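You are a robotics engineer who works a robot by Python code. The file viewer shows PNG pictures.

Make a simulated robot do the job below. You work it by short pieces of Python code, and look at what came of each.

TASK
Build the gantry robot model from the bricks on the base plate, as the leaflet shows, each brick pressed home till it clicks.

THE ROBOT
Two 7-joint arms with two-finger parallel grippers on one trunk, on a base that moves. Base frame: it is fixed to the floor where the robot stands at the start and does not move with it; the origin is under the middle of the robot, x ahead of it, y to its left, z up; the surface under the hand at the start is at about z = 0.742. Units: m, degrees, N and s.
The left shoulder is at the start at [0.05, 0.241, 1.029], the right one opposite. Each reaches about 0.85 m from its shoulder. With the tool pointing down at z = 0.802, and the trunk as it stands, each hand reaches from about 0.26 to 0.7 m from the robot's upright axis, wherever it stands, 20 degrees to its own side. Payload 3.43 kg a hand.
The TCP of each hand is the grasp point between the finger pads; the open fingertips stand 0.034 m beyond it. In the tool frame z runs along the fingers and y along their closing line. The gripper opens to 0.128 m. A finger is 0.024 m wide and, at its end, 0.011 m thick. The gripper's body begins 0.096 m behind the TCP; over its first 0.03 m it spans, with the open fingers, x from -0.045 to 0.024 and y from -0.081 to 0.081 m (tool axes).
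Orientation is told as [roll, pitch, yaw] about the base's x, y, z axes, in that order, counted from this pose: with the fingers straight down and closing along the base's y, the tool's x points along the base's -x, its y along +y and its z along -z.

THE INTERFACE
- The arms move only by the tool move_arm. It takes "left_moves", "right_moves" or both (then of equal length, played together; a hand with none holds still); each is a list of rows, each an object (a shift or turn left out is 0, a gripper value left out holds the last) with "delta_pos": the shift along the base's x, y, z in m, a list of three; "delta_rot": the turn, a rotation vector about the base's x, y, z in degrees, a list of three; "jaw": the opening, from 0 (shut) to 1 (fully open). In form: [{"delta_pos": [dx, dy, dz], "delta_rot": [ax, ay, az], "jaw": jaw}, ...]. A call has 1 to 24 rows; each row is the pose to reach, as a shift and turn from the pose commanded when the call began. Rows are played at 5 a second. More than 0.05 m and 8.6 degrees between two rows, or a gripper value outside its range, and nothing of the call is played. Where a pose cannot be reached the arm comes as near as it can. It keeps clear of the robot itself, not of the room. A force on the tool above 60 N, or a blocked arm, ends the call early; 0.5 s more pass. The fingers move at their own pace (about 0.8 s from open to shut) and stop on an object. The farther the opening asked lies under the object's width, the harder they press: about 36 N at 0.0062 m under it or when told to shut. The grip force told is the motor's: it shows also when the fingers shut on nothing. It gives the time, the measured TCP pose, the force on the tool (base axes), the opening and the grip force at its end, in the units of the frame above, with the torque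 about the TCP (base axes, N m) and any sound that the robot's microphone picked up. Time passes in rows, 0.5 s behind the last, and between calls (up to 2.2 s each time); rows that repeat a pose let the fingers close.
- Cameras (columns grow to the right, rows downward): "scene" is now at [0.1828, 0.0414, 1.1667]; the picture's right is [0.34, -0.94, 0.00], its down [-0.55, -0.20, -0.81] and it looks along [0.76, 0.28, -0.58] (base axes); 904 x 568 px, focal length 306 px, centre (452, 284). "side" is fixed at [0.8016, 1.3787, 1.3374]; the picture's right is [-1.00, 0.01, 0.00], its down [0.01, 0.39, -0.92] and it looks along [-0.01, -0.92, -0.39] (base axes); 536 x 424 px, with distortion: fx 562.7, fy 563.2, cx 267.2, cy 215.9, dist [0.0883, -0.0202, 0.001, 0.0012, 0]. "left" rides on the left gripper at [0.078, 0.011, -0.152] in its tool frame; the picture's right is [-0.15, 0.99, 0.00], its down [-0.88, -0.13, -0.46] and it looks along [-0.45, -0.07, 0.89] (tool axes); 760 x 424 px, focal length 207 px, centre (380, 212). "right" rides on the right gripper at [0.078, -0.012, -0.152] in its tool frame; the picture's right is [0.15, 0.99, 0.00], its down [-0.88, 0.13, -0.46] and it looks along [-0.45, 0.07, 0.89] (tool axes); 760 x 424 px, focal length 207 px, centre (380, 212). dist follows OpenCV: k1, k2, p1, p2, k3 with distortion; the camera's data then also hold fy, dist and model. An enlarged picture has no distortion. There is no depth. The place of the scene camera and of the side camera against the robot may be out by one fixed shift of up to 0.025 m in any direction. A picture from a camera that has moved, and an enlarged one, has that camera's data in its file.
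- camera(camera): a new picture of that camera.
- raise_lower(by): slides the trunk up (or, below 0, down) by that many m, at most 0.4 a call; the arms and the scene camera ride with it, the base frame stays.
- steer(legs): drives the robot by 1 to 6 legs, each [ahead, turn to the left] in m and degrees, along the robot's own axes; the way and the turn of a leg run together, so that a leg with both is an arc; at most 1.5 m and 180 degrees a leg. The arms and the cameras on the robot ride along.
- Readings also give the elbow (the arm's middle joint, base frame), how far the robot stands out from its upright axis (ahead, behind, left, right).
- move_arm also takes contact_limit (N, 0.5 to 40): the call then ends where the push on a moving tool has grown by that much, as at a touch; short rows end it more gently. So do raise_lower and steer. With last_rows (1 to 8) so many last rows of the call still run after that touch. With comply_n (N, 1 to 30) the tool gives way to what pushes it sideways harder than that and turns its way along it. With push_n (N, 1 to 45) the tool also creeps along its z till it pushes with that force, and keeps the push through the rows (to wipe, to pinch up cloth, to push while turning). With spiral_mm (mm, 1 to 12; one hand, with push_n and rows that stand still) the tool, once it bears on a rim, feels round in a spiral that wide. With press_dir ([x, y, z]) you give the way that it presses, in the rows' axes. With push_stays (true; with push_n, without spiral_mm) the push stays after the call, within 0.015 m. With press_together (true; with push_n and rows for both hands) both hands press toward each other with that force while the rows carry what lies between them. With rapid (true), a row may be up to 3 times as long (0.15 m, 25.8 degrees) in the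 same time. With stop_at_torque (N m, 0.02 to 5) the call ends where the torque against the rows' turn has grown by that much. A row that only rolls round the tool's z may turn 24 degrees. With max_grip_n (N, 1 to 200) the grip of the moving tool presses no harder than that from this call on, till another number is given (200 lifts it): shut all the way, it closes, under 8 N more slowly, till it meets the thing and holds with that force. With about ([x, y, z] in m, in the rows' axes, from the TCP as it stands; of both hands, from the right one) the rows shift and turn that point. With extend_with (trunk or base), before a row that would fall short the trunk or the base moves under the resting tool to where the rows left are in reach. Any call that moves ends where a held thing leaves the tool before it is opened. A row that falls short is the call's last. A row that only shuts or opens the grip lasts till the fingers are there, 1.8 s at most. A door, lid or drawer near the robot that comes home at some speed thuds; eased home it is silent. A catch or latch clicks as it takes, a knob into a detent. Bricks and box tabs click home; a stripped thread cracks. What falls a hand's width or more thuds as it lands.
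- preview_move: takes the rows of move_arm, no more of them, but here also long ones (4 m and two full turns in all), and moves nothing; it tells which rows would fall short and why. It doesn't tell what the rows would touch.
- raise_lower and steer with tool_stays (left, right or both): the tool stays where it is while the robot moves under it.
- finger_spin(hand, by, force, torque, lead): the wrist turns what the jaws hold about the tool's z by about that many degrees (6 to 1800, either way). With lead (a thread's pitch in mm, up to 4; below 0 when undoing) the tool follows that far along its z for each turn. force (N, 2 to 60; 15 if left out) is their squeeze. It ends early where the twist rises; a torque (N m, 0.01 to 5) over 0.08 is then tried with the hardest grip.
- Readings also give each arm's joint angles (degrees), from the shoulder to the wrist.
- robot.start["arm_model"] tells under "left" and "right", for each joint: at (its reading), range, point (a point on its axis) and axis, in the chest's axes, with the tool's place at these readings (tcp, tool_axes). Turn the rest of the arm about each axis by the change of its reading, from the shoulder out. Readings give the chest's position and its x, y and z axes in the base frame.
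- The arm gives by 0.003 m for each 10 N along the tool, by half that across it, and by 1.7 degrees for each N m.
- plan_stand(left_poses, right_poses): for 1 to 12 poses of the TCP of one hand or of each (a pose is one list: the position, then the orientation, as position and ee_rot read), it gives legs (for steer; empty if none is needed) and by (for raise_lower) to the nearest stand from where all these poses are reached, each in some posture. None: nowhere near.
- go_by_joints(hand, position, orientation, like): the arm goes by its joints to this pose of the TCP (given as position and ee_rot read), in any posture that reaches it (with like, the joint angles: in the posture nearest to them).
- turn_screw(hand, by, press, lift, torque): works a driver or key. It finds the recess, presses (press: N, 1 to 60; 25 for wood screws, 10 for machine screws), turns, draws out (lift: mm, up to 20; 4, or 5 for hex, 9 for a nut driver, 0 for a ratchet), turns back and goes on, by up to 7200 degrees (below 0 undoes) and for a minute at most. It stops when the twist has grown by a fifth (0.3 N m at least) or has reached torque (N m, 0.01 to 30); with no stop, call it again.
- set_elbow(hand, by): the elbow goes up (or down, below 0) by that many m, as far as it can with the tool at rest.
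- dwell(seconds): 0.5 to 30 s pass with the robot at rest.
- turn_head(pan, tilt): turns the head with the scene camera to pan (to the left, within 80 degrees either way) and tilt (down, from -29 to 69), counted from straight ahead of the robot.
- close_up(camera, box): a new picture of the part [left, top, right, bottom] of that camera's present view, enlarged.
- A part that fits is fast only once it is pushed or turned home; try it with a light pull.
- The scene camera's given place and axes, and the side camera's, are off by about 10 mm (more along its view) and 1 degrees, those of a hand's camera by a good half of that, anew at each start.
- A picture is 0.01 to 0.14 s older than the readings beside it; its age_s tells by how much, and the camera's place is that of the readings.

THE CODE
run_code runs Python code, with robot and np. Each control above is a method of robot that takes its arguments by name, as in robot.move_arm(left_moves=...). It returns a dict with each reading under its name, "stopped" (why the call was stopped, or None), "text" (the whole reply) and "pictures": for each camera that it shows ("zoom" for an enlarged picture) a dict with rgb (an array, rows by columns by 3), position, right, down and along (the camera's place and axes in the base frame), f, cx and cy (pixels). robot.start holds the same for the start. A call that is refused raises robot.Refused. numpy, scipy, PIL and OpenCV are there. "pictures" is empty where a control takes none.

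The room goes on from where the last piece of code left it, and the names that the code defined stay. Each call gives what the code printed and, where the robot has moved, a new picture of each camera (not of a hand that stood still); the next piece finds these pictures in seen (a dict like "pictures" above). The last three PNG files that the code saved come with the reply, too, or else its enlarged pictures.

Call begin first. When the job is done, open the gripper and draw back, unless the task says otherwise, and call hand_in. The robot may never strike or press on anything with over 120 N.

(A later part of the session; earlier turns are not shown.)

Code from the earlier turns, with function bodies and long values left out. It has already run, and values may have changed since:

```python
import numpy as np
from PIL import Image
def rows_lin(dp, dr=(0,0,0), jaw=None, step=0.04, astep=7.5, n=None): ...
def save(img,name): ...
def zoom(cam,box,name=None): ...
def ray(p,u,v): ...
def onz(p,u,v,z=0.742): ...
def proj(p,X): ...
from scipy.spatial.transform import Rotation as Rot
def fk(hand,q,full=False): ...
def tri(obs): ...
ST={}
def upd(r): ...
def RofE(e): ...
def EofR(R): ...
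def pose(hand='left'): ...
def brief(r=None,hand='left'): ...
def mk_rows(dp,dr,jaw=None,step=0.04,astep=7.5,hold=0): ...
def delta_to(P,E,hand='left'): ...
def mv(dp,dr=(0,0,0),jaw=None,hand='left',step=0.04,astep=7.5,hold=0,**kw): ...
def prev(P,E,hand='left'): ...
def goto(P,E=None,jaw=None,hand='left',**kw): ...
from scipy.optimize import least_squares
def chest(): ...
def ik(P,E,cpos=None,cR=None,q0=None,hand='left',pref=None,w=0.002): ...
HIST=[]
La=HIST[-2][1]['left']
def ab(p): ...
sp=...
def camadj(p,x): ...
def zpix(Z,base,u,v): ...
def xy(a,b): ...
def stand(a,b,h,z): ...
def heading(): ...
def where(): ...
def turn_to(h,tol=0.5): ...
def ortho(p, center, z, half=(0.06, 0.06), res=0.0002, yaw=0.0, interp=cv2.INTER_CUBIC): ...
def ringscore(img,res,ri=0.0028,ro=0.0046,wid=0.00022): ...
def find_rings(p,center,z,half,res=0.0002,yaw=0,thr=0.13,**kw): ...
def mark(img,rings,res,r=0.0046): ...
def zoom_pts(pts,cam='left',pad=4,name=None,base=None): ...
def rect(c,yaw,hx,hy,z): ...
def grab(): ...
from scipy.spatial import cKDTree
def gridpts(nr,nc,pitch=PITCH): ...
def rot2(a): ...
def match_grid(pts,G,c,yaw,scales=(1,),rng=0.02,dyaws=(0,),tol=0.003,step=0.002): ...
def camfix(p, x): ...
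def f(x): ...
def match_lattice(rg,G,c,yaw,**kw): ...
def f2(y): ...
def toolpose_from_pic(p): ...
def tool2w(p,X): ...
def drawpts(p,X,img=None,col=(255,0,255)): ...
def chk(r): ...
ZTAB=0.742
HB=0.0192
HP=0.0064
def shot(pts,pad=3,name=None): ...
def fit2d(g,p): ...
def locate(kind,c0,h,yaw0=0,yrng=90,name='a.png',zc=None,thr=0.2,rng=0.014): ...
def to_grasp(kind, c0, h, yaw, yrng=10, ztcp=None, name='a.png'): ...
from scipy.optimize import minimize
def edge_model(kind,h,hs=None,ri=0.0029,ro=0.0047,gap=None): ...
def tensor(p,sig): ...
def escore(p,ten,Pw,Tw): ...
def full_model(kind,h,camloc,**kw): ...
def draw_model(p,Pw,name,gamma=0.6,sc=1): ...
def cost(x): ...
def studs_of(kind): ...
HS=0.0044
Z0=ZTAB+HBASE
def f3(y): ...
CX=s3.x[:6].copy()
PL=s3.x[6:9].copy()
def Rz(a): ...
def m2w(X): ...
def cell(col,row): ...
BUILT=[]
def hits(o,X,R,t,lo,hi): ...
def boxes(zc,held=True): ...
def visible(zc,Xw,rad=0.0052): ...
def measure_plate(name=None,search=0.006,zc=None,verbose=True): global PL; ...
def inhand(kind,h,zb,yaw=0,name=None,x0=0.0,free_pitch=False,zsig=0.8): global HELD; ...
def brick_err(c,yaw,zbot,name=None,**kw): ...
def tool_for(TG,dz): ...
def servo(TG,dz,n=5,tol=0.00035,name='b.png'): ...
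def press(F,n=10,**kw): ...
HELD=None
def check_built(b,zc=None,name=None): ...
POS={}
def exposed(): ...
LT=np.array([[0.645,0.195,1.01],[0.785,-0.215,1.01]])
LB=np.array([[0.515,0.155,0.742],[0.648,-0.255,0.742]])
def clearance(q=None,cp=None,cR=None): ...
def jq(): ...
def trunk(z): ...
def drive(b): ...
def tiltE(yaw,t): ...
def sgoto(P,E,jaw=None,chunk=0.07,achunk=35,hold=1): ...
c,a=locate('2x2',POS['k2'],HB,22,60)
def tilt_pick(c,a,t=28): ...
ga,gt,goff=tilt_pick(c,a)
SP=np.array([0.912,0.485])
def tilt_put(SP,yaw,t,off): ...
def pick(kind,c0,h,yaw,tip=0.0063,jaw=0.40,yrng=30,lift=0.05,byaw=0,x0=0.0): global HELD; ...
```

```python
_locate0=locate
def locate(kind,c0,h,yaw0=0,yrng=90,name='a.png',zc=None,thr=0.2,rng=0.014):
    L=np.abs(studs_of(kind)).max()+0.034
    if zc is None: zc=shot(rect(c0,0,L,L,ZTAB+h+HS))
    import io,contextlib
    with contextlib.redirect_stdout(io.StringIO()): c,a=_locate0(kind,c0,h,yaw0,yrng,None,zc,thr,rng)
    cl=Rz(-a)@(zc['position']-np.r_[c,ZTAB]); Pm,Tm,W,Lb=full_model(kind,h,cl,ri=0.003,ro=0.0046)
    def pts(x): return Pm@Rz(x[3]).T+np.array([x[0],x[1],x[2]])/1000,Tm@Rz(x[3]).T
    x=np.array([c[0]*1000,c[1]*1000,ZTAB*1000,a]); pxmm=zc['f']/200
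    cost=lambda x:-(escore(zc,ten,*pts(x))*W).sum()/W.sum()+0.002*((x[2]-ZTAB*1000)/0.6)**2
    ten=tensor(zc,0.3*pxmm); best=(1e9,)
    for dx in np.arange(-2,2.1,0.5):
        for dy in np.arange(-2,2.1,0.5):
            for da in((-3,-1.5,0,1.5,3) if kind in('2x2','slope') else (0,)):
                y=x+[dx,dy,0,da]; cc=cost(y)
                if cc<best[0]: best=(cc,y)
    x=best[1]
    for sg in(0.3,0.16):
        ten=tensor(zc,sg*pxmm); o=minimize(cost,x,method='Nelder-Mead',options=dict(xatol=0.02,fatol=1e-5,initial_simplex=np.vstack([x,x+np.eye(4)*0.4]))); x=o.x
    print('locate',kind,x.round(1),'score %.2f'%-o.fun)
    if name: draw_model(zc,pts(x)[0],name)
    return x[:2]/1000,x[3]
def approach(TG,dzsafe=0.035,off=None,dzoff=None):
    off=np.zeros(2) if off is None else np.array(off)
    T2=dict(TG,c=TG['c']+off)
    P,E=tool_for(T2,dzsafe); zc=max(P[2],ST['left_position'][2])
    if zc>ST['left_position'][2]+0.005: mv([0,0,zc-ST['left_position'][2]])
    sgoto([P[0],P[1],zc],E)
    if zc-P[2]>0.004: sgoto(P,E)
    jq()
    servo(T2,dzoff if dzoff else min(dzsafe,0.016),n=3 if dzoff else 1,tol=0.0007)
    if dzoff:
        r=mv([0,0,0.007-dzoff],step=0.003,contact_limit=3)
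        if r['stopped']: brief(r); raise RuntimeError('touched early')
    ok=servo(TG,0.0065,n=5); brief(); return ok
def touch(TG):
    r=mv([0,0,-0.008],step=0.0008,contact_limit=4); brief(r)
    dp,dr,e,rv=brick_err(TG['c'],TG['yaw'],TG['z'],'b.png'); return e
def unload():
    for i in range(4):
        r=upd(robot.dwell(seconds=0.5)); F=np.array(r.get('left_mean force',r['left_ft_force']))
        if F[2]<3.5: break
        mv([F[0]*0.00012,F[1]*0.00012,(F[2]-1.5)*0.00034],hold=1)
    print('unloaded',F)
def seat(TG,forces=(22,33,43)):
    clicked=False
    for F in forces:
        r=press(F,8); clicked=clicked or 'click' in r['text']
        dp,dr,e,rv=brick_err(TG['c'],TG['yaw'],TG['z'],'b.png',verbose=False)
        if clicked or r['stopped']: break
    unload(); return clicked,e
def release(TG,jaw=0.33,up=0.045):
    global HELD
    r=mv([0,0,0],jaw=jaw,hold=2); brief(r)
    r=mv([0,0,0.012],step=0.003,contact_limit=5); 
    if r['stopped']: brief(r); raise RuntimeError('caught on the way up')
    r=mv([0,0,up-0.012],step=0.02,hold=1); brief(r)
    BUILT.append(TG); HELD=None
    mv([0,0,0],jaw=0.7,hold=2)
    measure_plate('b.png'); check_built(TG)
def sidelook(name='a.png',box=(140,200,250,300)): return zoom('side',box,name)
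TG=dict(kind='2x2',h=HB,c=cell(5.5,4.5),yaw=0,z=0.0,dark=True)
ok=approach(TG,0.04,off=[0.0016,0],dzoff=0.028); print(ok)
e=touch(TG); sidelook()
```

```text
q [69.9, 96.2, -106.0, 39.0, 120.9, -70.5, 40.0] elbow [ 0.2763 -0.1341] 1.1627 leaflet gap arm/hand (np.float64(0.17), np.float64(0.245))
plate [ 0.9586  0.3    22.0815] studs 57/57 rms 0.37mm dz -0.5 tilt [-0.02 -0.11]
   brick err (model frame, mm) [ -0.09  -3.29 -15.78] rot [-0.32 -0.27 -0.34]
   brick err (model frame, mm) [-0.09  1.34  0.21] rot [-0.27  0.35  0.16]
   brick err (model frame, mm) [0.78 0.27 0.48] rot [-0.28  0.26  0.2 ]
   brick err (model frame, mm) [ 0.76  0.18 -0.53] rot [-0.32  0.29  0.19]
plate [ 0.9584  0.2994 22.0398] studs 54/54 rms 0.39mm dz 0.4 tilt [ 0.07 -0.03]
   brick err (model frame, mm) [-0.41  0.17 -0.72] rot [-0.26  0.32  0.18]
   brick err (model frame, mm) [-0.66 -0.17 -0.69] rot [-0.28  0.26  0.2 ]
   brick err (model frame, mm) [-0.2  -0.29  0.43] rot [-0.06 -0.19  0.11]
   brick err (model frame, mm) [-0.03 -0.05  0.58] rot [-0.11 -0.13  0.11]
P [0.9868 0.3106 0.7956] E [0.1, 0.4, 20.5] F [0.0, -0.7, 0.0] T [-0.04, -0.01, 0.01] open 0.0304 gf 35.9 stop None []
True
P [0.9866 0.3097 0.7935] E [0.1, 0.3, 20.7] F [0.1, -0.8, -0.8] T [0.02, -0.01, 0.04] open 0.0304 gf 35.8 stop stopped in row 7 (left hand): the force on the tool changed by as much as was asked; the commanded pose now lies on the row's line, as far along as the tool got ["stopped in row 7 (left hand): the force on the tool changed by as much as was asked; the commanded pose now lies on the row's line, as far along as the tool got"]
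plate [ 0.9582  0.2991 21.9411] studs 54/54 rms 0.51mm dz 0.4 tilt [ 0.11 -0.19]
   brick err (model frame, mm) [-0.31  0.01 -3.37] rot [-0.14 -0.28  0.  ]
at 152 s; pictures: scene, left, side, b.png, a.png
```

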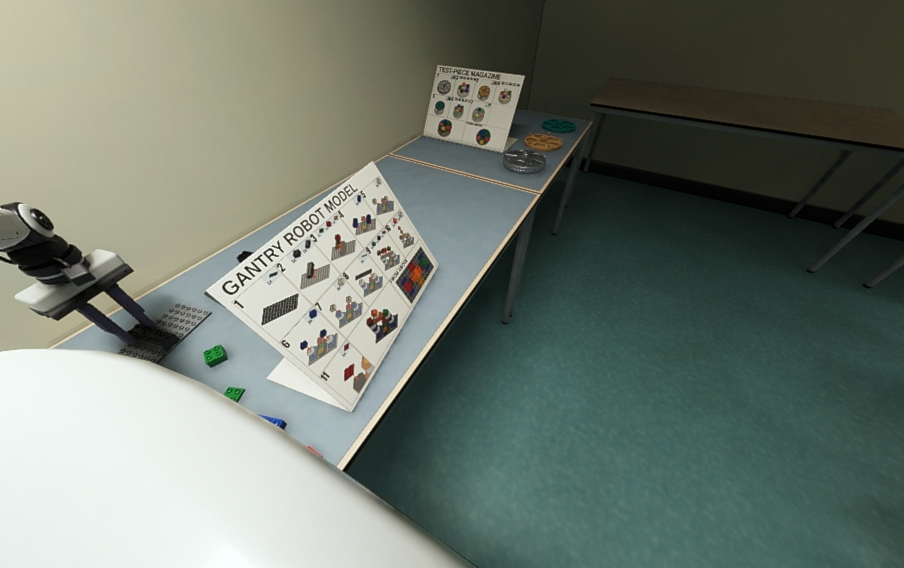

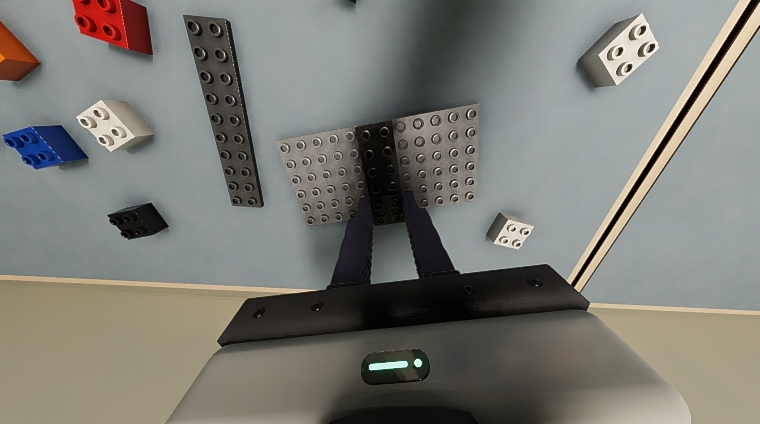

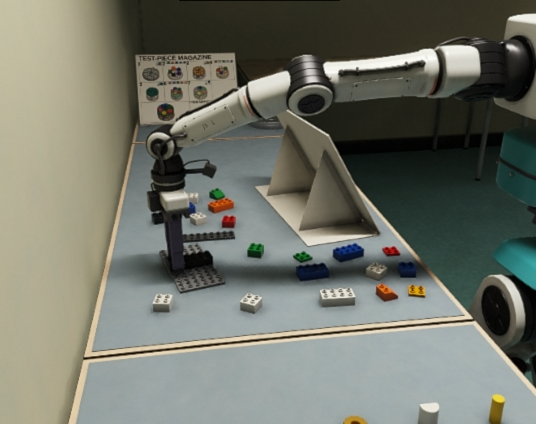

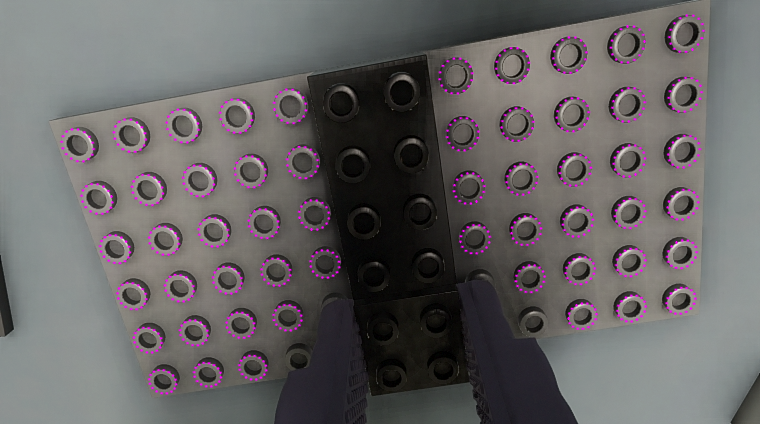

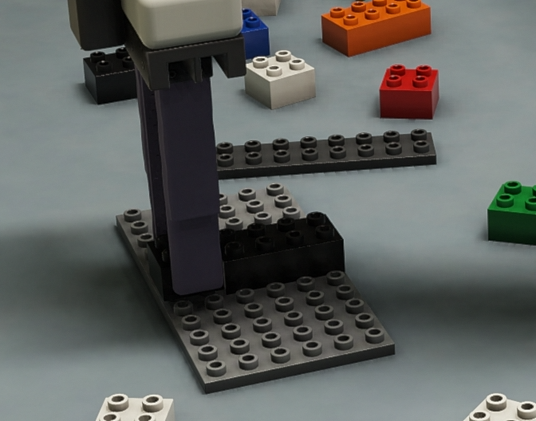

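```python
import inspect
def measure_plate(name=None,search=0.006,zc=None,verbose=True):
    global PL
    S=exposed()
    if zc is None:
        b=robot.camera(camera='left')['pictures']['left']; bc=camfix(b,CX); bc['tool']=toolpose_from_pic(b)
        v=visible(bc,m2w(S)); zc=shot(m2w(S[v]),pad=12)
    lev=np.unique(S[:,2].round(5)); RG={}
    for l in lev:
        Sl=S[np.abs(S[:,2]-l)<1e-4]; mid=(Sl.max(0)+Sl.min(0))/2; hf=(Sl.max(0)-Sl.min(0))[:2]/2+0.012+search
        RG[l],_=find_rings(zc,m2w(mid)[0],Z0+l,hf,0.0002,PL[2],thr=0.24,ri=0.003,ro=0.0046)
    allr=np.concatenate([RG[l] for l in lev]); T=cKDTree(allr[:,:3]*[1,1,10]); v=visible(zc,m2w(S)); best=(-1,)
    for dy in (0,-1,1,-2,2):
        for dx_ in np.arange(-search,search+1e-9,0.001):
            for dy_ in np.arange(-search,search+1e-9,0.001):
                Xw=S[v]@Rz(PL[2]+dy).T+[PL[0]+dx_,PL[1]+dy_,Z0]
                d,ix=T.query(Xw*[1,1,10]); sc=np.maximum(0,1-(d/0.002)**2).sum()
                if sc>best[0]: best=(sc,np.array([PL[0]+dx_,PL[1]+dy_,PL[2]+dy]))
    PL=best[1]; v=visible(zc,m2w(S)); d,ix=T.query(m2w(S)*[1,1,10]); ok=v&(d<0.002)
    if ok.sum()<0.6*v.sum() or ok.sum()<8: raise RuntimeError('plate match poor %d/%d'%(ok.sum(),v.sum()))
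    uv=proj(zc,allr[ix[ok],:3]); Sk=S[ok]; pxmm=zc['f']/((m2w(Sk)-zc['position'])@zc['along']*1000)[:,None]
    def pose_of(x): return Rot.from_rotvec([x[3],x[4],0]).as_matrix()@Rz(PL[2]+x[5]),np.array([PL[0]+x[0],PL[1]+x[1],Z0+x[2]])
    def f(x):
        R,t=pose_of(x); return np.r_[((proj(zc,Sk@R.T+t)-uv)/(0.1*pxmm)*w[:,None]).ravel(),x[2]/0.0008,x[3:5]/np.radians(0.1)]
    w=np.ones(len(Sk)); x=np.zeros(6)
    for it in range(3):
        s=least_squares(f,x,loss='soft_l1' if it==0 else 'linear',x_scale=[1e-3,1e-3,1e-3,1e-3,1e-3,0.1]); x=s.x; R,t=pose_of(x)
        res=np.linalg.norm((proj(zc,Sk@R.T+t)-uv)/pxmm,axis=1); w=(res<max(0.3,np.percentile(res,60)))*1.0
    PL=np.array([t[0],t[1],PL[2]+x[5]])
    if verbose: print('plate',PL,'studs %d/%d/%d'%(w.sum(),ok.sum(),v.sum()),'rms %.2fmm'%np.sqrt(np.mean(res[w>0]**2)),'dz %.1f'%(x[2]*1000),'tilt',np.degrees(x[3:5]).round(2))
    P,Rt=zc['tool']
    if name:
        tt=np.linspace(0,2*np.pi,16,endpoint=False); circ=np.c_[np.cos(tt),np.sin(tt),0*tt]*0.0046
        draw_model(zc,((Sk[w>0][:,None]+circ).reshape(-1,3))@R.T+t,name,0.8)
    zc['plate']=(R,t); measure_plate.last=zc
    return R.T@(P-t),R.T@Rt
dp,dr,e,rv=brick_err(TG['c'],TG['yaw'],TG['z'],'b.png')
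cl,e=seat(TG); print('click',cl)
if cl and abs(e[2])<0.001: release(TG)
sidelook()
```

```text
plate [ 0.9581  0.2992 21.8748] studs 46/54/54 rms 0.04mm dz 0.6 tilt [-0.04  0.03]
   brick err (model frame, mm) [-0.34  0.08 -3.31] rot [-0.2  -0.02 -0.07]
P [0.9871 0.3106 0.7889] E [-0.1, 0.3, 20.7] F [-4.1, -1.4, 22.8] T [0.05, 0.03, 0.02] open 0.0304 gf 36.1 stop None ['heard: click']
   brick err (model frame, mm) [-0.34  0.02 -0.03] rot [ 0.1   0.15 -0.25]
unloaded [0.25 1.09 2.15]
click True
P [0.9858 0.3082 0.7884] E [0.1, 0.1, 20.8] F [-0.5, 0.0, 0.2] T [0.01, -0.01, -0.01] open 0.0423 gf 0.0 stop None []
P [0.9884 0.3093 0.8324] E [0.1, 0.1, 20.8] F [0.6, 0.8, -0.2] T [0.01, 0.0, 0.01] open 0.0423 gf 0.1 stop None []
plate [ 0.9574  0.2999 21.8336] studs 49/56/56 rms 0.05mm dz 0.2 tilt [0.01 0.03]
height off by 0.50 mm, score 0.31
at 162 s; pictures: scene, left, side, b.png, a.png
```

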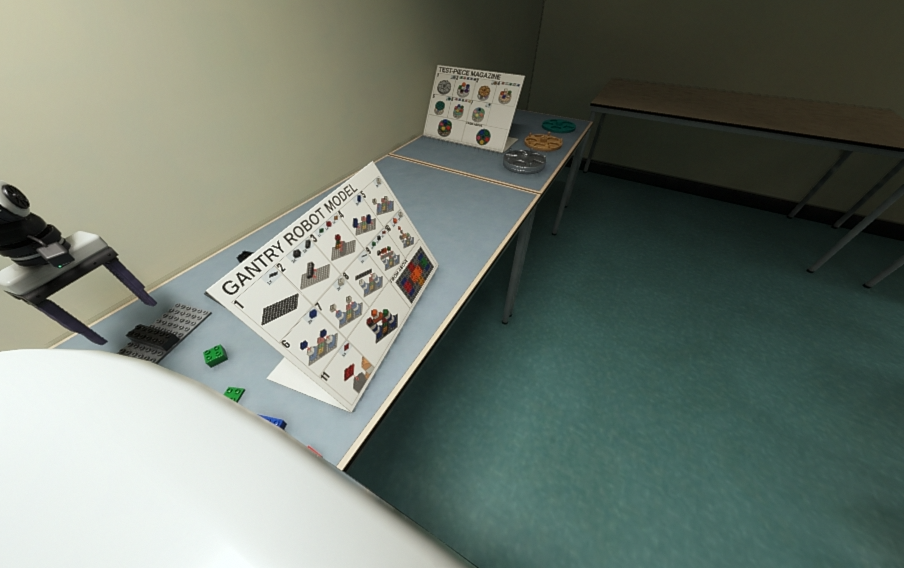

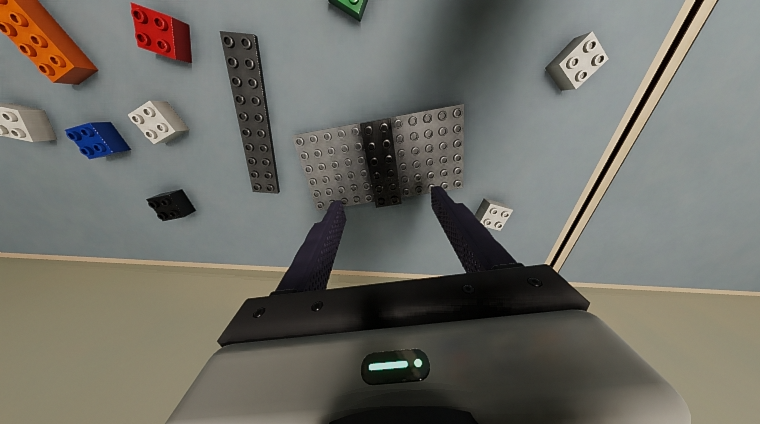

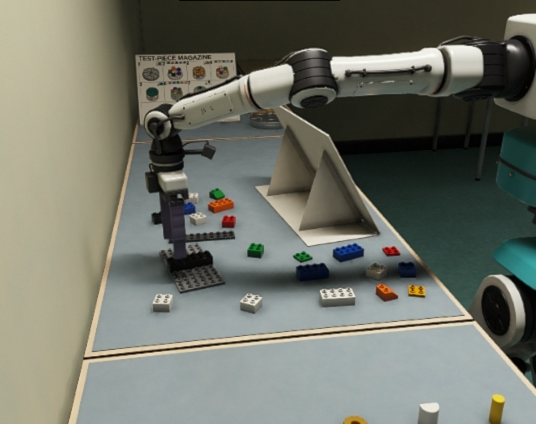

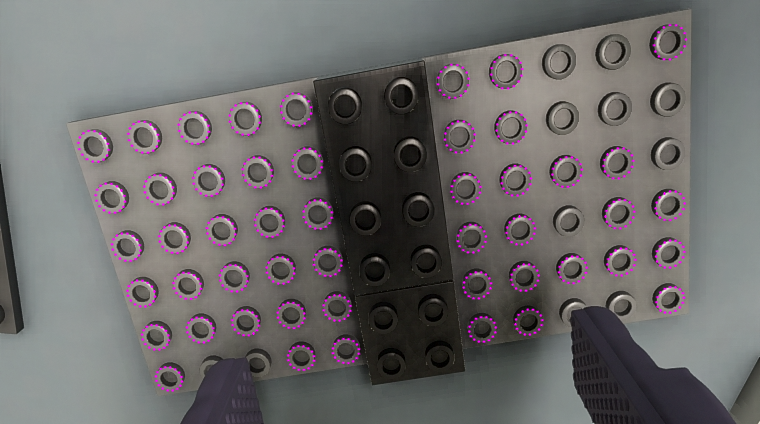

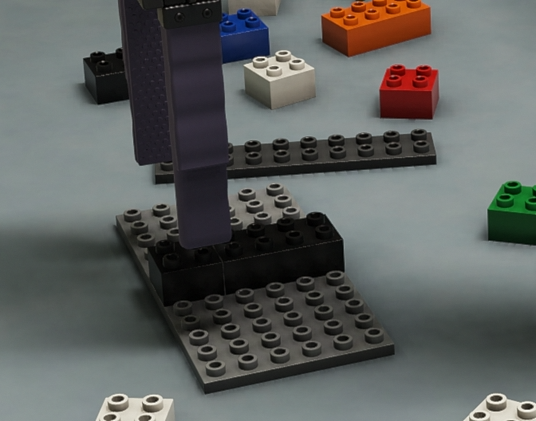

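```python
r=sgoto([0.93,0.33,0.93],[0,0,10]); 
drive(0.1); 
r=sgoto([0.70,0.40,1.0],[0,0,-70],jaw=1.0); jq()
b=robot.camera(camera='left')['pictures']['left']; LF=camfix(b,CX)
zc=shot([[0.47,0.14,0.75],[0.47,0.48,0.75],[0.78,0.14,0.75],[0.78,0.48,0.75]]); ZN=zc
save(ortho(zc,[0.63,0.31],0.76,(0.18,0.19),0.0004),'a.png')
```

```text
robot a,b [-0.2772  0.1   ] z 1.1646 heading -81.99
q [71.0, 117.7, -65.6, 116.9, 101.1, -92.9, 13.1] elbow [0.2456 0.1717] 1.2158 leaflet gap arm/hand (np.float64(0.248), np.float64(0.172))
at 170 s; pictures: scene, right, left, side, a.png
```

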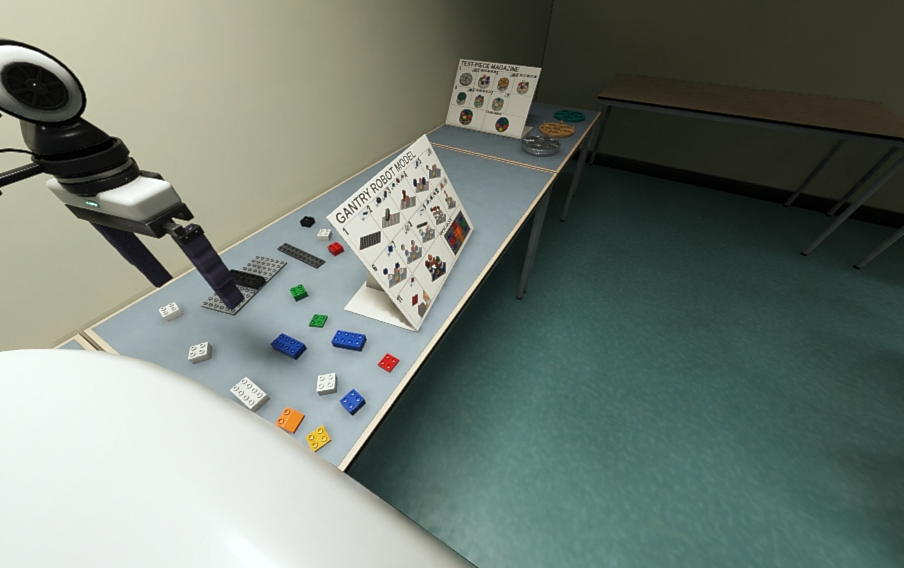

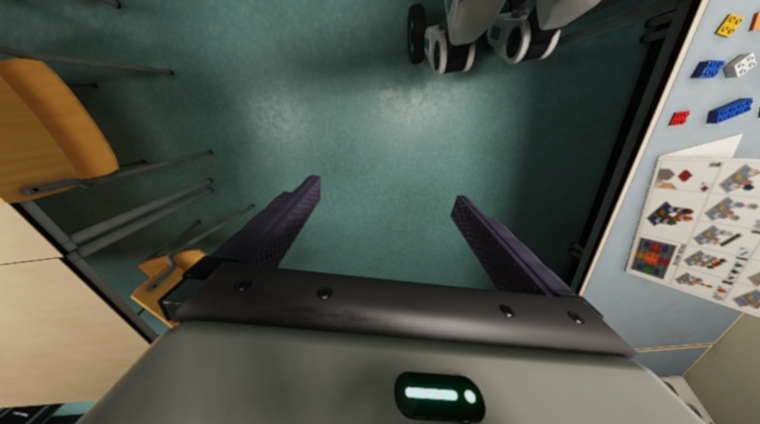

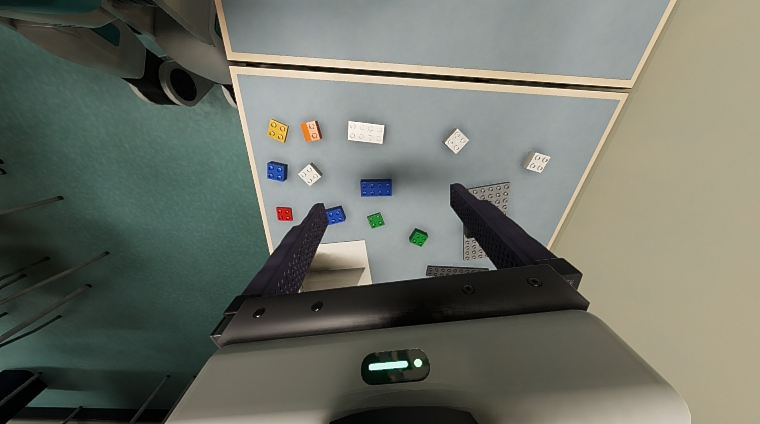

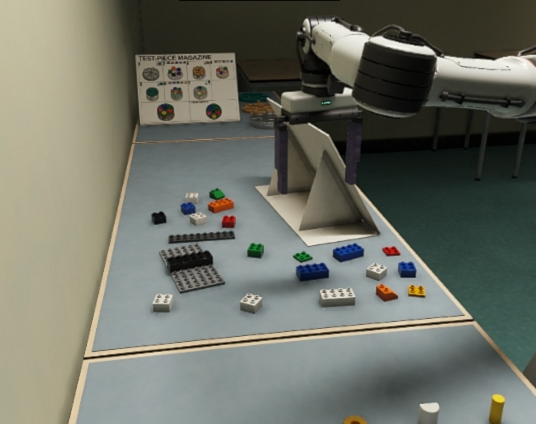

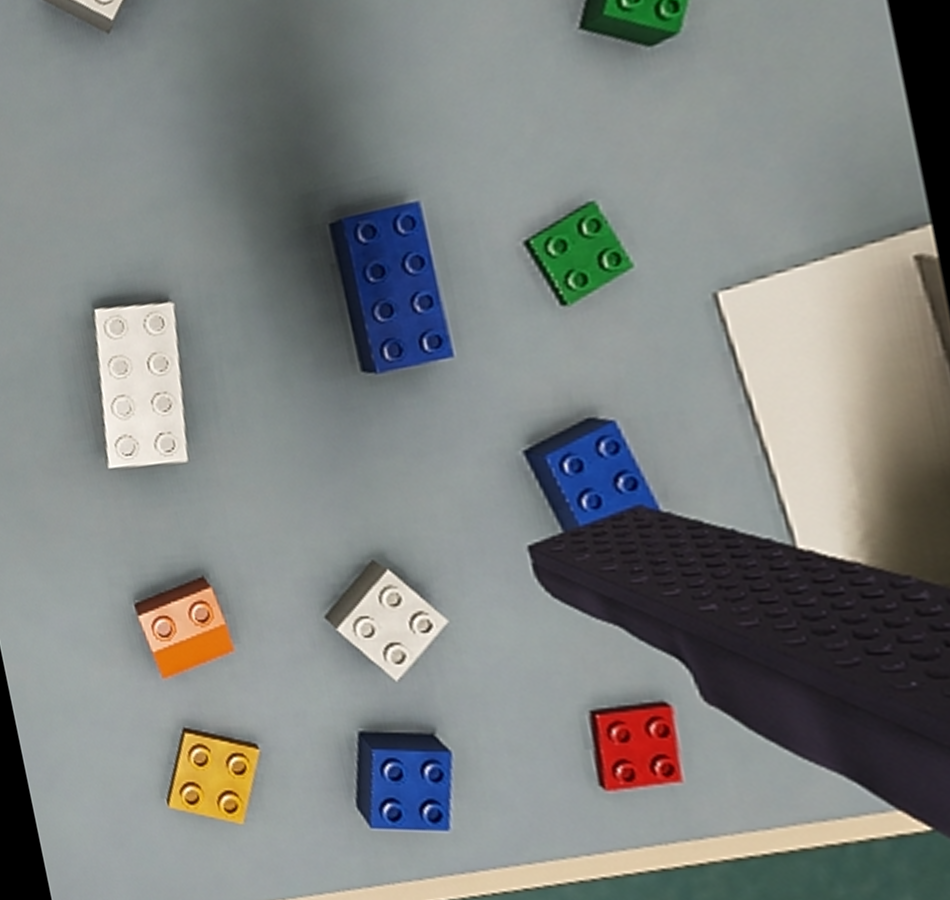

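```python
def o2w(u,v,z):
    X=np.array([0.63+0.18-v*0.0004,0.31+0.19-u*0.0004,0.76]); o=ZN['position']; return (o+(X-o)*(z-o[2])/(X[2]-o[2]))[:2]
ZB=ZTAB+HB+HS; ZP=ZTAB+HP+HS
YAW={}
for n,(u,v,z,y) in dict(gp=(584,252,ZP,28.5),b24a=(399,286,ZB,12.5),b24b=(608,511,ZB,26.6),w3=(393,626,ZB,51),b22a=(412,792,ZB,-2),rp=(641,751,ZP,7),yp=(214,779,ZP,-13),osl=(188,639,ZB,21),flap=(717,293,0.743,0),sup=(916,256,0.745,0)).items():
    POS[n]=o2w(u,v,z); YAW[n]=y; print(n,POS[n],ab(POS[n]))
POS['w1']=onz(LF,540,160,ZB)[:2]; POS['w2']=onz(LF,458,140,ZB)[:2]; print(POS['w1'],POS['w2'])
r=sgoto([0.76,0.38,1.0],[0,0,-151.5],jaw=0.4); jq()
V1=camfix(robot.camera(camera='left')['pictures']['left'],CX); save(V1['rgb'],'a.png')
r=sgoto([0.76,0.33,0.90],[0,0,-151.5]); jq()
V2=camfix(robot.camera(camera='left')['pictures']['left'],CX)
save(drawpts(V1,np.r_[LT,LB]),'a.png'); save(drawpts(V2,np.r_[LT,LB]),'b.png')
```

```text
gp [0.7099 0.2625] [ 0.2536 -0.265 ]
b24a [0.6953 0.3424] [ 0.2499 -0.1838]
b24b [0.6065 0.26  ] [ 0.1508 -0.2534]
w3 [0.5612 0.3448] [ 0.1174 -0.1633]
b22a [0.4957 0.3373] [ 0.0515 -0.1618]
rp [0.5067 0.2393] [ 0.0491 -0.2604]
yp [0.4953 0.4132] [ 0.0614 -0.0866]
osl [0.556  0.4256] [ 0.1233 -0.0825]
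flap [0.6937 0.2017] [ 0.2293 -0.323 ]
sup [0.7089 0.1205] [ 0.2334 -0.4055]
[0.9886 0.462 ] [0.8225 0.4652]
q [73.2, 110.1, -65.9, 100.9, 97.6, -96.9, -76.9] elbow [0.2626 0.1371] 1.197 leaflet gap arm/hand (np.float64(0.256), np.float64(0.182))
q [66.6, 100.9, -76.1, 97.2, 93.2, -80.6, -72.8] elbow [0.2714 0.0872] 1.1853 leaflet gap arm/hand (np.float64(0.156), np.float64(0.115))
at 176 s; pictures: scene, left, side, a.png, b.png
```

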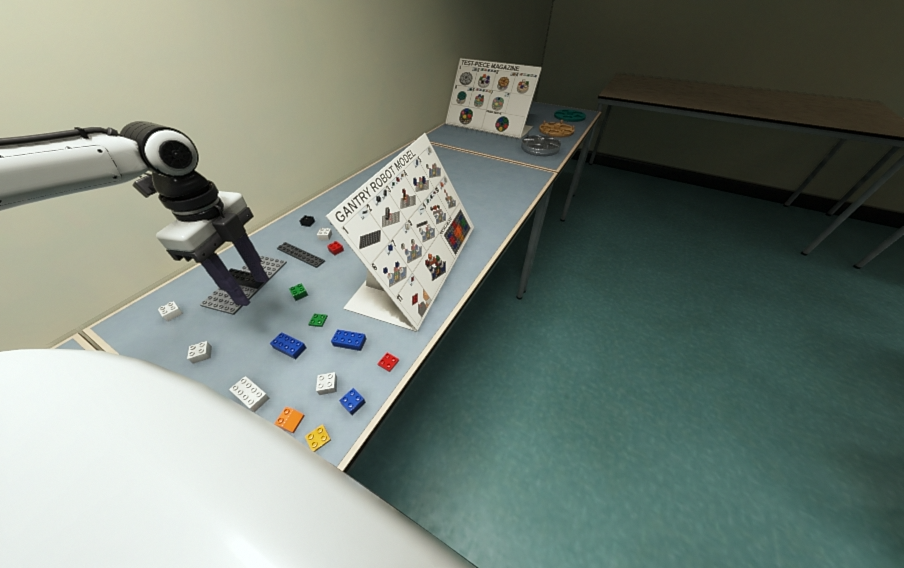

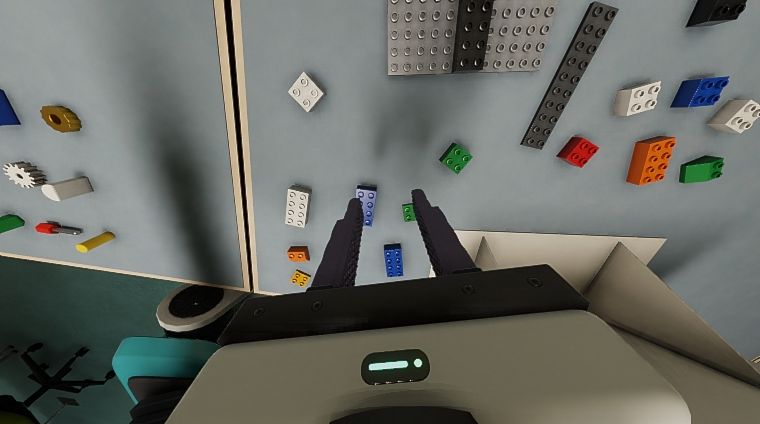

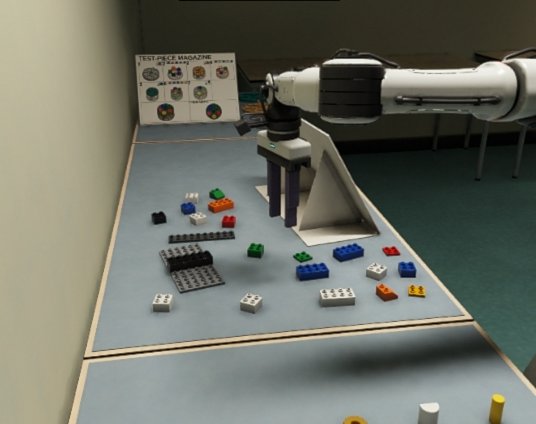

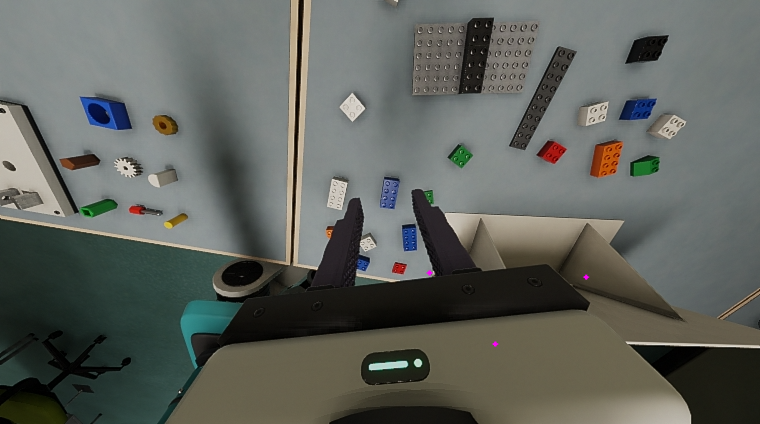

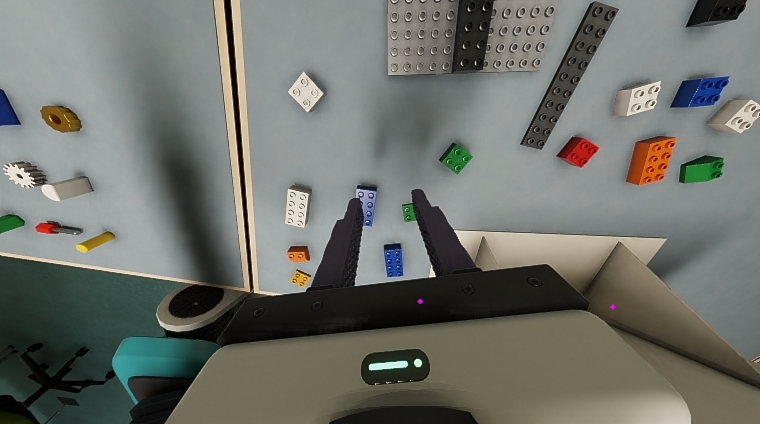

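```python
def fitcam(p,obs):
    def f(x):
        q=camadj(p,x); e=[]
        for X,(u,v) in obs:
            o,d=ray(q,u,v); d/=np.linalg.norm(d); e+=list(np.cross(X-o,d))
        return np.r_[e,x[:3]*0.1,x[3:]*0.05]
    s=least_squares(f,np.zeros(6)); print('fit max',np.abs(s.fun).max()); return camadj(p,s.x)
X3=lambda n,z=ZB-0.003:np.r_[POS[n],z]
C2=fitcam(seen['scene'],[(X3('gp',ZP-.003),(318,319)),(X3('b24a'),(288,342)),(X3('b24b'),(348,337)),(X3('w3'),(326,379)),(X3('b22a'),(353,398)),(X3('rp',ZP-.003),(388,361)),(X3('yp',ZP-.003),(319,437)),(X3('w2'),(199,347)),(X3('w1'),(168,307)),(X3('g22'),(298,288))])
S2=fitcam(seen['side'],[(X3(n,ZP-.003 if n in('gp','rp','yp') else ZB-.003),sp[n]) for n in('gp','b24a','b24b','w3','b22a','rp','yp','w2','w1','g22')])
Lc2=camfix(HIST[2][1]['left'],CX)
print('TL',tri([(C2,326,215),(S2,330,134)]),tri([(C2,326,215),(S2,330,134),(Lc2,560,211)]))
La2=camfix(La,CX)
print('TR',tri([(C2,427,134),(S2,267,97),(La2,434,153)]))
print('BL',onz(C2,416,331),onz(Lc2,420,185),'BR',onz(La2,355,150))
print('apex',tri([(C2,366,283),(S2,300,232)]))
Image.fromarray(HIST[2][1]['left']['rgb'][150:290,400:620]).resize((880,560),Image.LANCZOS).save('a.png')
```

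```text
fit max 0.002567900597708922
fit max 0.0015437389786332745
TL (array([0.6523, 0.1964, 1.012 ]), array([0.0016, 0.0016])) (array([0.6509, 0.2011, 1.0116]), array([0.0052, 0.0013, 0.0055]))
TR (array([ 0.7792, -0.2061,  1.0076]), array([0.0038, 0.004 , 0.0021]))
BL [0.5172 0.1465 0.742 ] [0.5111 0.1456 0.742 ] BR [ 0.6315 -0.2541  0.742 ]
apex (array([0.7079, 0.124 , 0.7485]), array([0.0042, 0.0042]))
at 176 s; pictures: a.png
```

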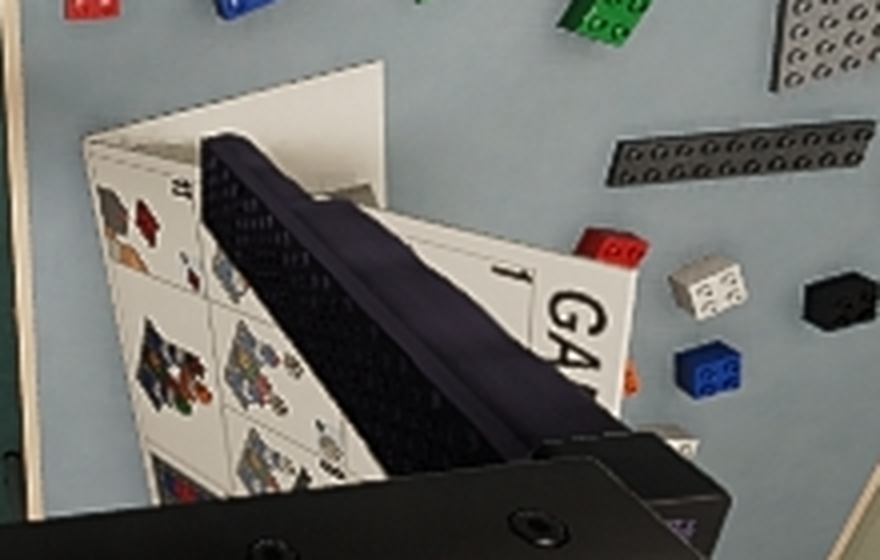

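```python
LT=np.array([[0.652,0.198,1.012],[0.779,-0.207,1.012]]); LB=np.array([[0.513,0.147,0.742],[0.635,-0.255,0.742]]); LR=np.array([[0.694,0.202,0.744],[0.818,-0.2,0.744]])
I=lambda A,s:A[0]*(1-s)+A[1]*s
pts=[I(LT,s)*t+I(LB,s)*(1-t) for s in np.linspace(0,1,85) for t in np.linspace(0,1,62)]
pts+=[I(LR,s)*t+I(LB,s)*(1-t) for s in np.linspace(0,1,42) for t in np.linspace(0,1,20)]
for s in(0.19,0.81):
    A,B,Cc=I(LB,s),I(LR,s),I(LT,s)*0.85+I(LB,s)*0.15
    pts+=[A+(B-A)*u+(Cc-A)*v for u in np.linspace(0,1,40) for v in np.linspace(0,1,50) if u+v<=1.001]
LEAF=np.array(pts); LK=cKDTree(LEAF)
def hand_gap(P,R,w=0.026):
    X=(LEAF-P)@R
    def box(lo,hi): return np.linalg.norm(np.maximum(0,np.maximum(np.array(lo)-X,X-np.array(hi))),axis=1).min()
    d=dict(body=box([-.026,-.085,-.165],[.026,.085,-.096]),bulge=box([-.048,-.055,-.165],[0,.055,-.096]),fing=box([-.0125,-w-.02,-.1],[.0125,w+.02,.034]),cam=box([0.03,-.02,-.215],[.125,.045,-.14]))
    d['wrist']=np.hypot(np.maximum(0,np.hypot(X[:,0],X[:,1])-0.05),np.maximum(0,np.maximum(-0.29-X[:,2],X[:,2]+0.16))).min()
    k=min(d,key=d.get); return round(d[k],3),k
def clearance(q=None,cp=None,cR=None):
    if q is None: q=ST['left_joint angles']
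    if cp is None: cp,cR=chest()
    p,R,pts=fk('left',q,True); W=lambda X:np.atleast_2d(X)@cR.T+cp; pts=W(pts); p=W(p)[0]; R=cR@R
    seg=lambda a,b:np.array([a+(b-a)*t for t in np.linspace(0,1,25)])
    mid=pts[3]*0.5+pts[5]*0.5
    up=LK.query(seg(pts[1],pts[3]))[0].min()-0.065; fo=min(LK.query(seg(pts[3],mid))[0].min()-0.062,LK.query(seg(mid,pts[5]))[0].min()-0.05)
    return float(round(min(up,fo),3)),float(hand_gap(p,R,ST['left_opening']/2)[0])
for n,ys in(('gp',(28.5,-61.5,-151.5,118.5)),('b24b',(26.6,-153.4,-63.4)),('rp',(7,-83,-173)),('b24a',(12.5,-167.5,-77.5))):
    for y in ys:
        print(n,y,[hand_gap(np.r_[POS[n],z],RofE([0,0,y]),0.04 if (n[:3]=='b24' and -90<y<-50) else 0.026) for z in(0.78,0.82,0.87)])
```

```text
gp 28.5 [(np.float64(0.003), 'cam'), (np.float64(0.005), 'cam'), (np.float64(0.009), 'cam')]
gp -61.5 [(np.float64(0.029), 'body'), (np.float64(0.01), 'body'), (np.float64(0.003), 'body')]
gp -151.5 [(np.float64(0.03), 'fing'), (np.float64(0.037), 'wrist'), (np.float64(0.034), 'bulge')]
gp 118.5 [(np.float64(0.029), 'body'), (np.float64(0.01), 'body'), (np.float64(0.003), 'body')]
b24b 26.6 [(np.float64(0.0), 'body'), (np.float64(0.0), 'body'), (np.float64(0.0), 'body')]
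b24b -153.4 [(np.float64(0.0), 'body'), (np.float64(0.0), 'body'), (np.float64(0.0), 'body')]
b24b -63.4 [(np.float64(0.02), 'bulge'), (np.float64(0.022), 'bulge'), (np.float64(0.025), 'bulge')]
rp 7 [(np.float64(0.027), 'bulge'), (np.float64(0.039), 'bulge'), (np.float64(0.046), 'fing')]
rp -83 [(np.float64(0.03), 'bulge'), (np.float64(0.038), 'bulge'), (np.float64(0.048), 'body')]
rp -173 [(np.float64(0.017), 'cam'), (np.float64(0.017), 'cam'), (np.float64(0.019), 'cam')]
b24a 12.5 [(np.float64(0.088), 'body'), (np.float64(0.072), 'body'), (np.float64(0.067), 'body')]
b24a -167.5 [(np.float64(0.088), 'body'), (np.float64(0.072), 'body'), (np.float64(0.067), 'body')]
b24a -77.5 [(np.float64(0.099), 'bulge'), (np.float64(0.089), 'bulge'), (np.float64(0.086), 'bulge')]
at 176 s; pictures: none, as the robot has not moved
```

```python
r=sgoto([0.745,0.31,0.82],[0,0,-151.5]); jq()
r=sgoto([POS['gp'][0],POS['gp'][1],0.81],[0,0,-151.5]); jq()
x=pick('2x2',POS['gp'],HP,-151.5,tip=0.0013,lift=0.04)
zoom('side',[250,130,400,280],'b.png')
```

```text
q [60.5, 94.2, -82.2, 94.5, 90.4, -68.3, -69.0] elbow [0.2761 0.0541] 1.1669 leaflet gap arm/hand (0.101, 0.09)
q [85.8, 85.5, -108.6, 93.3, 88.2, -67.1, -61.6] elbow [0.273  0.0132] 1.1654 leaflet gap arm/hand (0.044, 0.036)
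locate 2x2 [ 707.1  259.1  743.4 -148.8] score 0.41
locate 2x2 [ 708.1  262.4  741.7 -148.9] score 0.43
P [0.7099 0.2617 0.7767] E [0.0, 0.0, -149.0] F [-0.2, 0.4, -0.2] T [-0.04, -0.02, 0.02] open 0.0307 gf 35.7 stop None []
P [0.7111 0.2613 0.8173] E [0.0, 0.0, -149.0] F [0.5, 0.3, -1.2] T [0.01, -0.02, 0.01] open 0.0307 gf 36.8 stop None []
q [84.6, 85.7, -106.4, 93.4, 88.2, -68.3, -59.0] elbow [0.2731 0.0098] 1.1629 leaflet gap arm/hand (0.046, 0.036)
in hand x,y,z(mm),yaw,pitch [-0.11 -0.11 35.13  1.3  -0.34] score 0.41
at 185 s; pictures: scene, left, side, a.png, c.png, b.png
```

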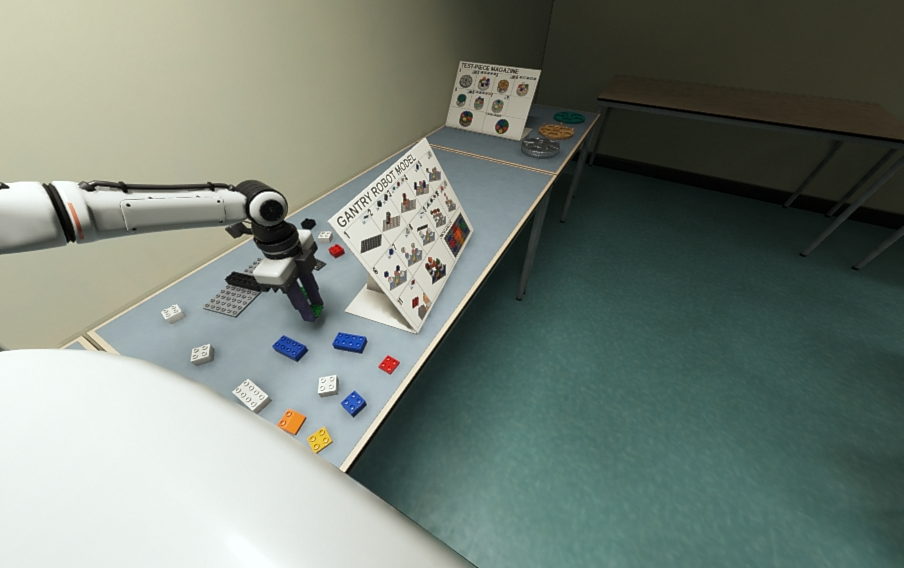

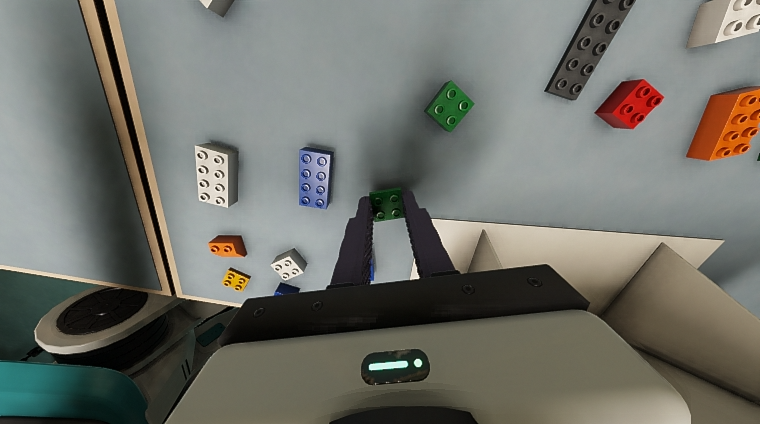

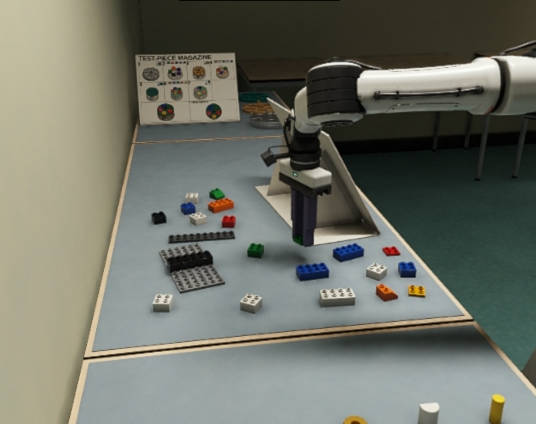

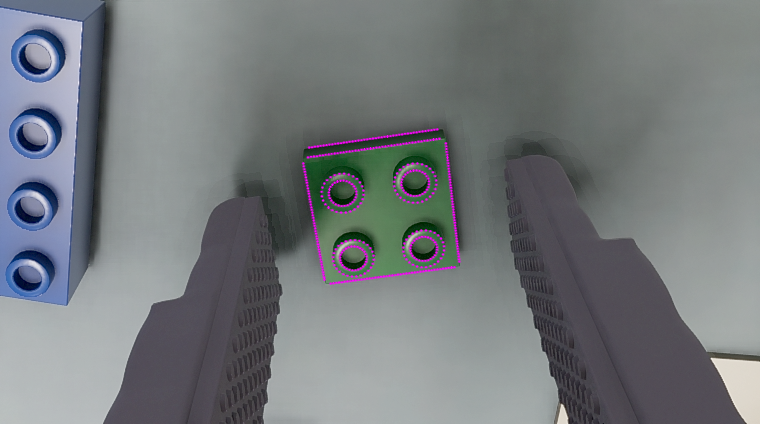

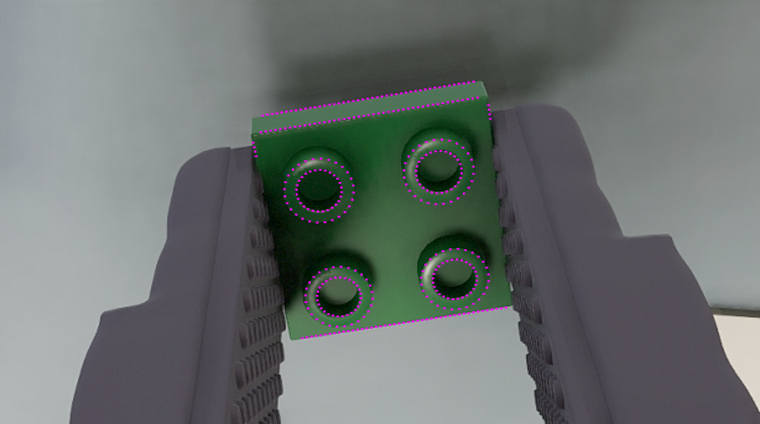

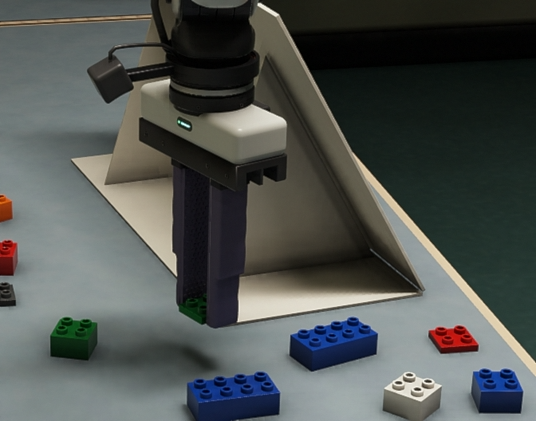

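```python
r=sgoto([0.76,0.33,0.83],[0,0,-149]); 
r=sgoto([0.88,0.42,0.88],[0,0,-65]); jq()
drive(-0.12); jq()
TG=dict(kind='2x2',h=HP,c=cell(5.5,2.5),yaw=0,z=HB)
ok=approach(TG,0.03); print(ok)
x=inhand('2x2',HP,HELD['t'][2],name='c.png')
ok=servo(TG,0.0065)
e=touch(TG); sidelook()
```

```text
q [81.8, 104.2, -94.3, 73.7, 95.2, -78.7, -14.0] elbow [0.2705 0.1093] 1.1731 leaflet gap arm/hand (0.283, 0.228)
robot a,b [-0.2759 -0.1237] z 1.1668 heading -81.89
q [81.8, 103.9, -94.4, 73.0, 95.6, -78.9, -14.6] elbow [ 0.2723 -0.1144] 1.1725 leaflet gap arm/hand (0.17, 0.159)
q [81.0, 105.3, -108.6, 57.0, 107.9, -69.0, 50.3] elbow [ 0.2689 -0.1047] 1.1733 leaflet gap arm/hand (0.184, 0.197)
plate [ 0.959   0.2999 21.8391] studs 46/46/46 rms 0.02mm dz -0.2 tilt [0.01 0.02]
   brick err (model frame, mm) [  2.06  -0.22 -14.68] rot [-0.1   0.21  0.06]
   brick err (model frame, mm) [-1.62 -0.68  0.26] rot [-0.09  0.18  0.01]
plate [ 0.9579  0.3006 21.805 ] studs 46/46/46 rms 0.03mm dz 0.1 tilt [0.03 0.06]
   brick err (model frame, mm) [-1.62 -0.68 -9.22] rot [-0.1   0.19  0.  ]
   brick err (model frame, mm) [ 0.68 -0.57  0.21] rot [-0.12  0.21  0.02]
   brick err (model frame, mm) [ 0.72 -0.84  0.17] rot [-0.11  0.21  0.02]
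   brick err (model frame, mm) [-0.62  0.43  0.24] rot [-0.15  0.17  0.05]
   brick err (model frame, mm) [-0.37 -0.39  0.16] rot [-0.08  0.2   0.02]
   brick err (model frame, mm) [ 0.26  0.02 -0.45] rot [-0.14  0.17  0.02]
P [0.9584 0.2974 0.8086] E [0.0, 0.2, 20.4] F [0.5, 0.2, -0.1] T [0.0, 0.01, -0.01] open 0.0307 gf 35.8 stop None []
True
in hand x,y,z(mm),yaw,pitch [ 0.07 -0.33 35.29  0.32 -0.38] score 0.43
plate [ 0.9587  0.2997 21.9097] studs 44/44/44 rms 0.02mm dz 0.2 tilt [0.05 0.06]
   brick err (model frame, mm) [ 0.45  0.24 -0.31] rot [-0.14  0.21  0.99]
   brick err (model frame, mm) [ 0.45  0.39 -0.38] rot [-0.11  0.26 -0.04]
   brick err (model frame, mm) [-0.52  0.11  0.68] rot [-0.11  0.26  0.02]
   brick err (model frame, mm) [-0.21 -0.78 -0.49] rot [-0.09  0.22 -0.05]
   brick err (model frame, mm) [ 0.47  0.54 -0.39] rot [-0.12  0.23 -0.01]
   brick err (model frame, mm) [-0.43  0.26  0.66] rot [-0.13  0.27  0.02]
P [0.9604 0.3001 0.8051] E [0.1, 0.2, 21.5] F [-1.2, 1.1, 0.3] T [-0.02, 0.01, -0.01] open 0.0307 gf 36.0 stop stopped in row 7 (left hand): the force on the tool changed by as much as was asked; the commanded pose now lies on the row's line, as far along as the tool got ["stopped in row 7 (left hand): the force on the tool changed by as much as was asked; the commanded pose now lies on the row's line, as far along as the tool got"]
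plate [ 0.9597  0.3006 21.902 ] studs 43/44/44 rms 0.03mm dz 0.2 tilt [ 0.02 -0.05]
   brick err (model frame, mm) [-1.29 -0.7  -3.48] rot [-0.1   0.27  0.01]
at 207 s; pictures: scene, right, left, side, c.png, b.png, a.png
```

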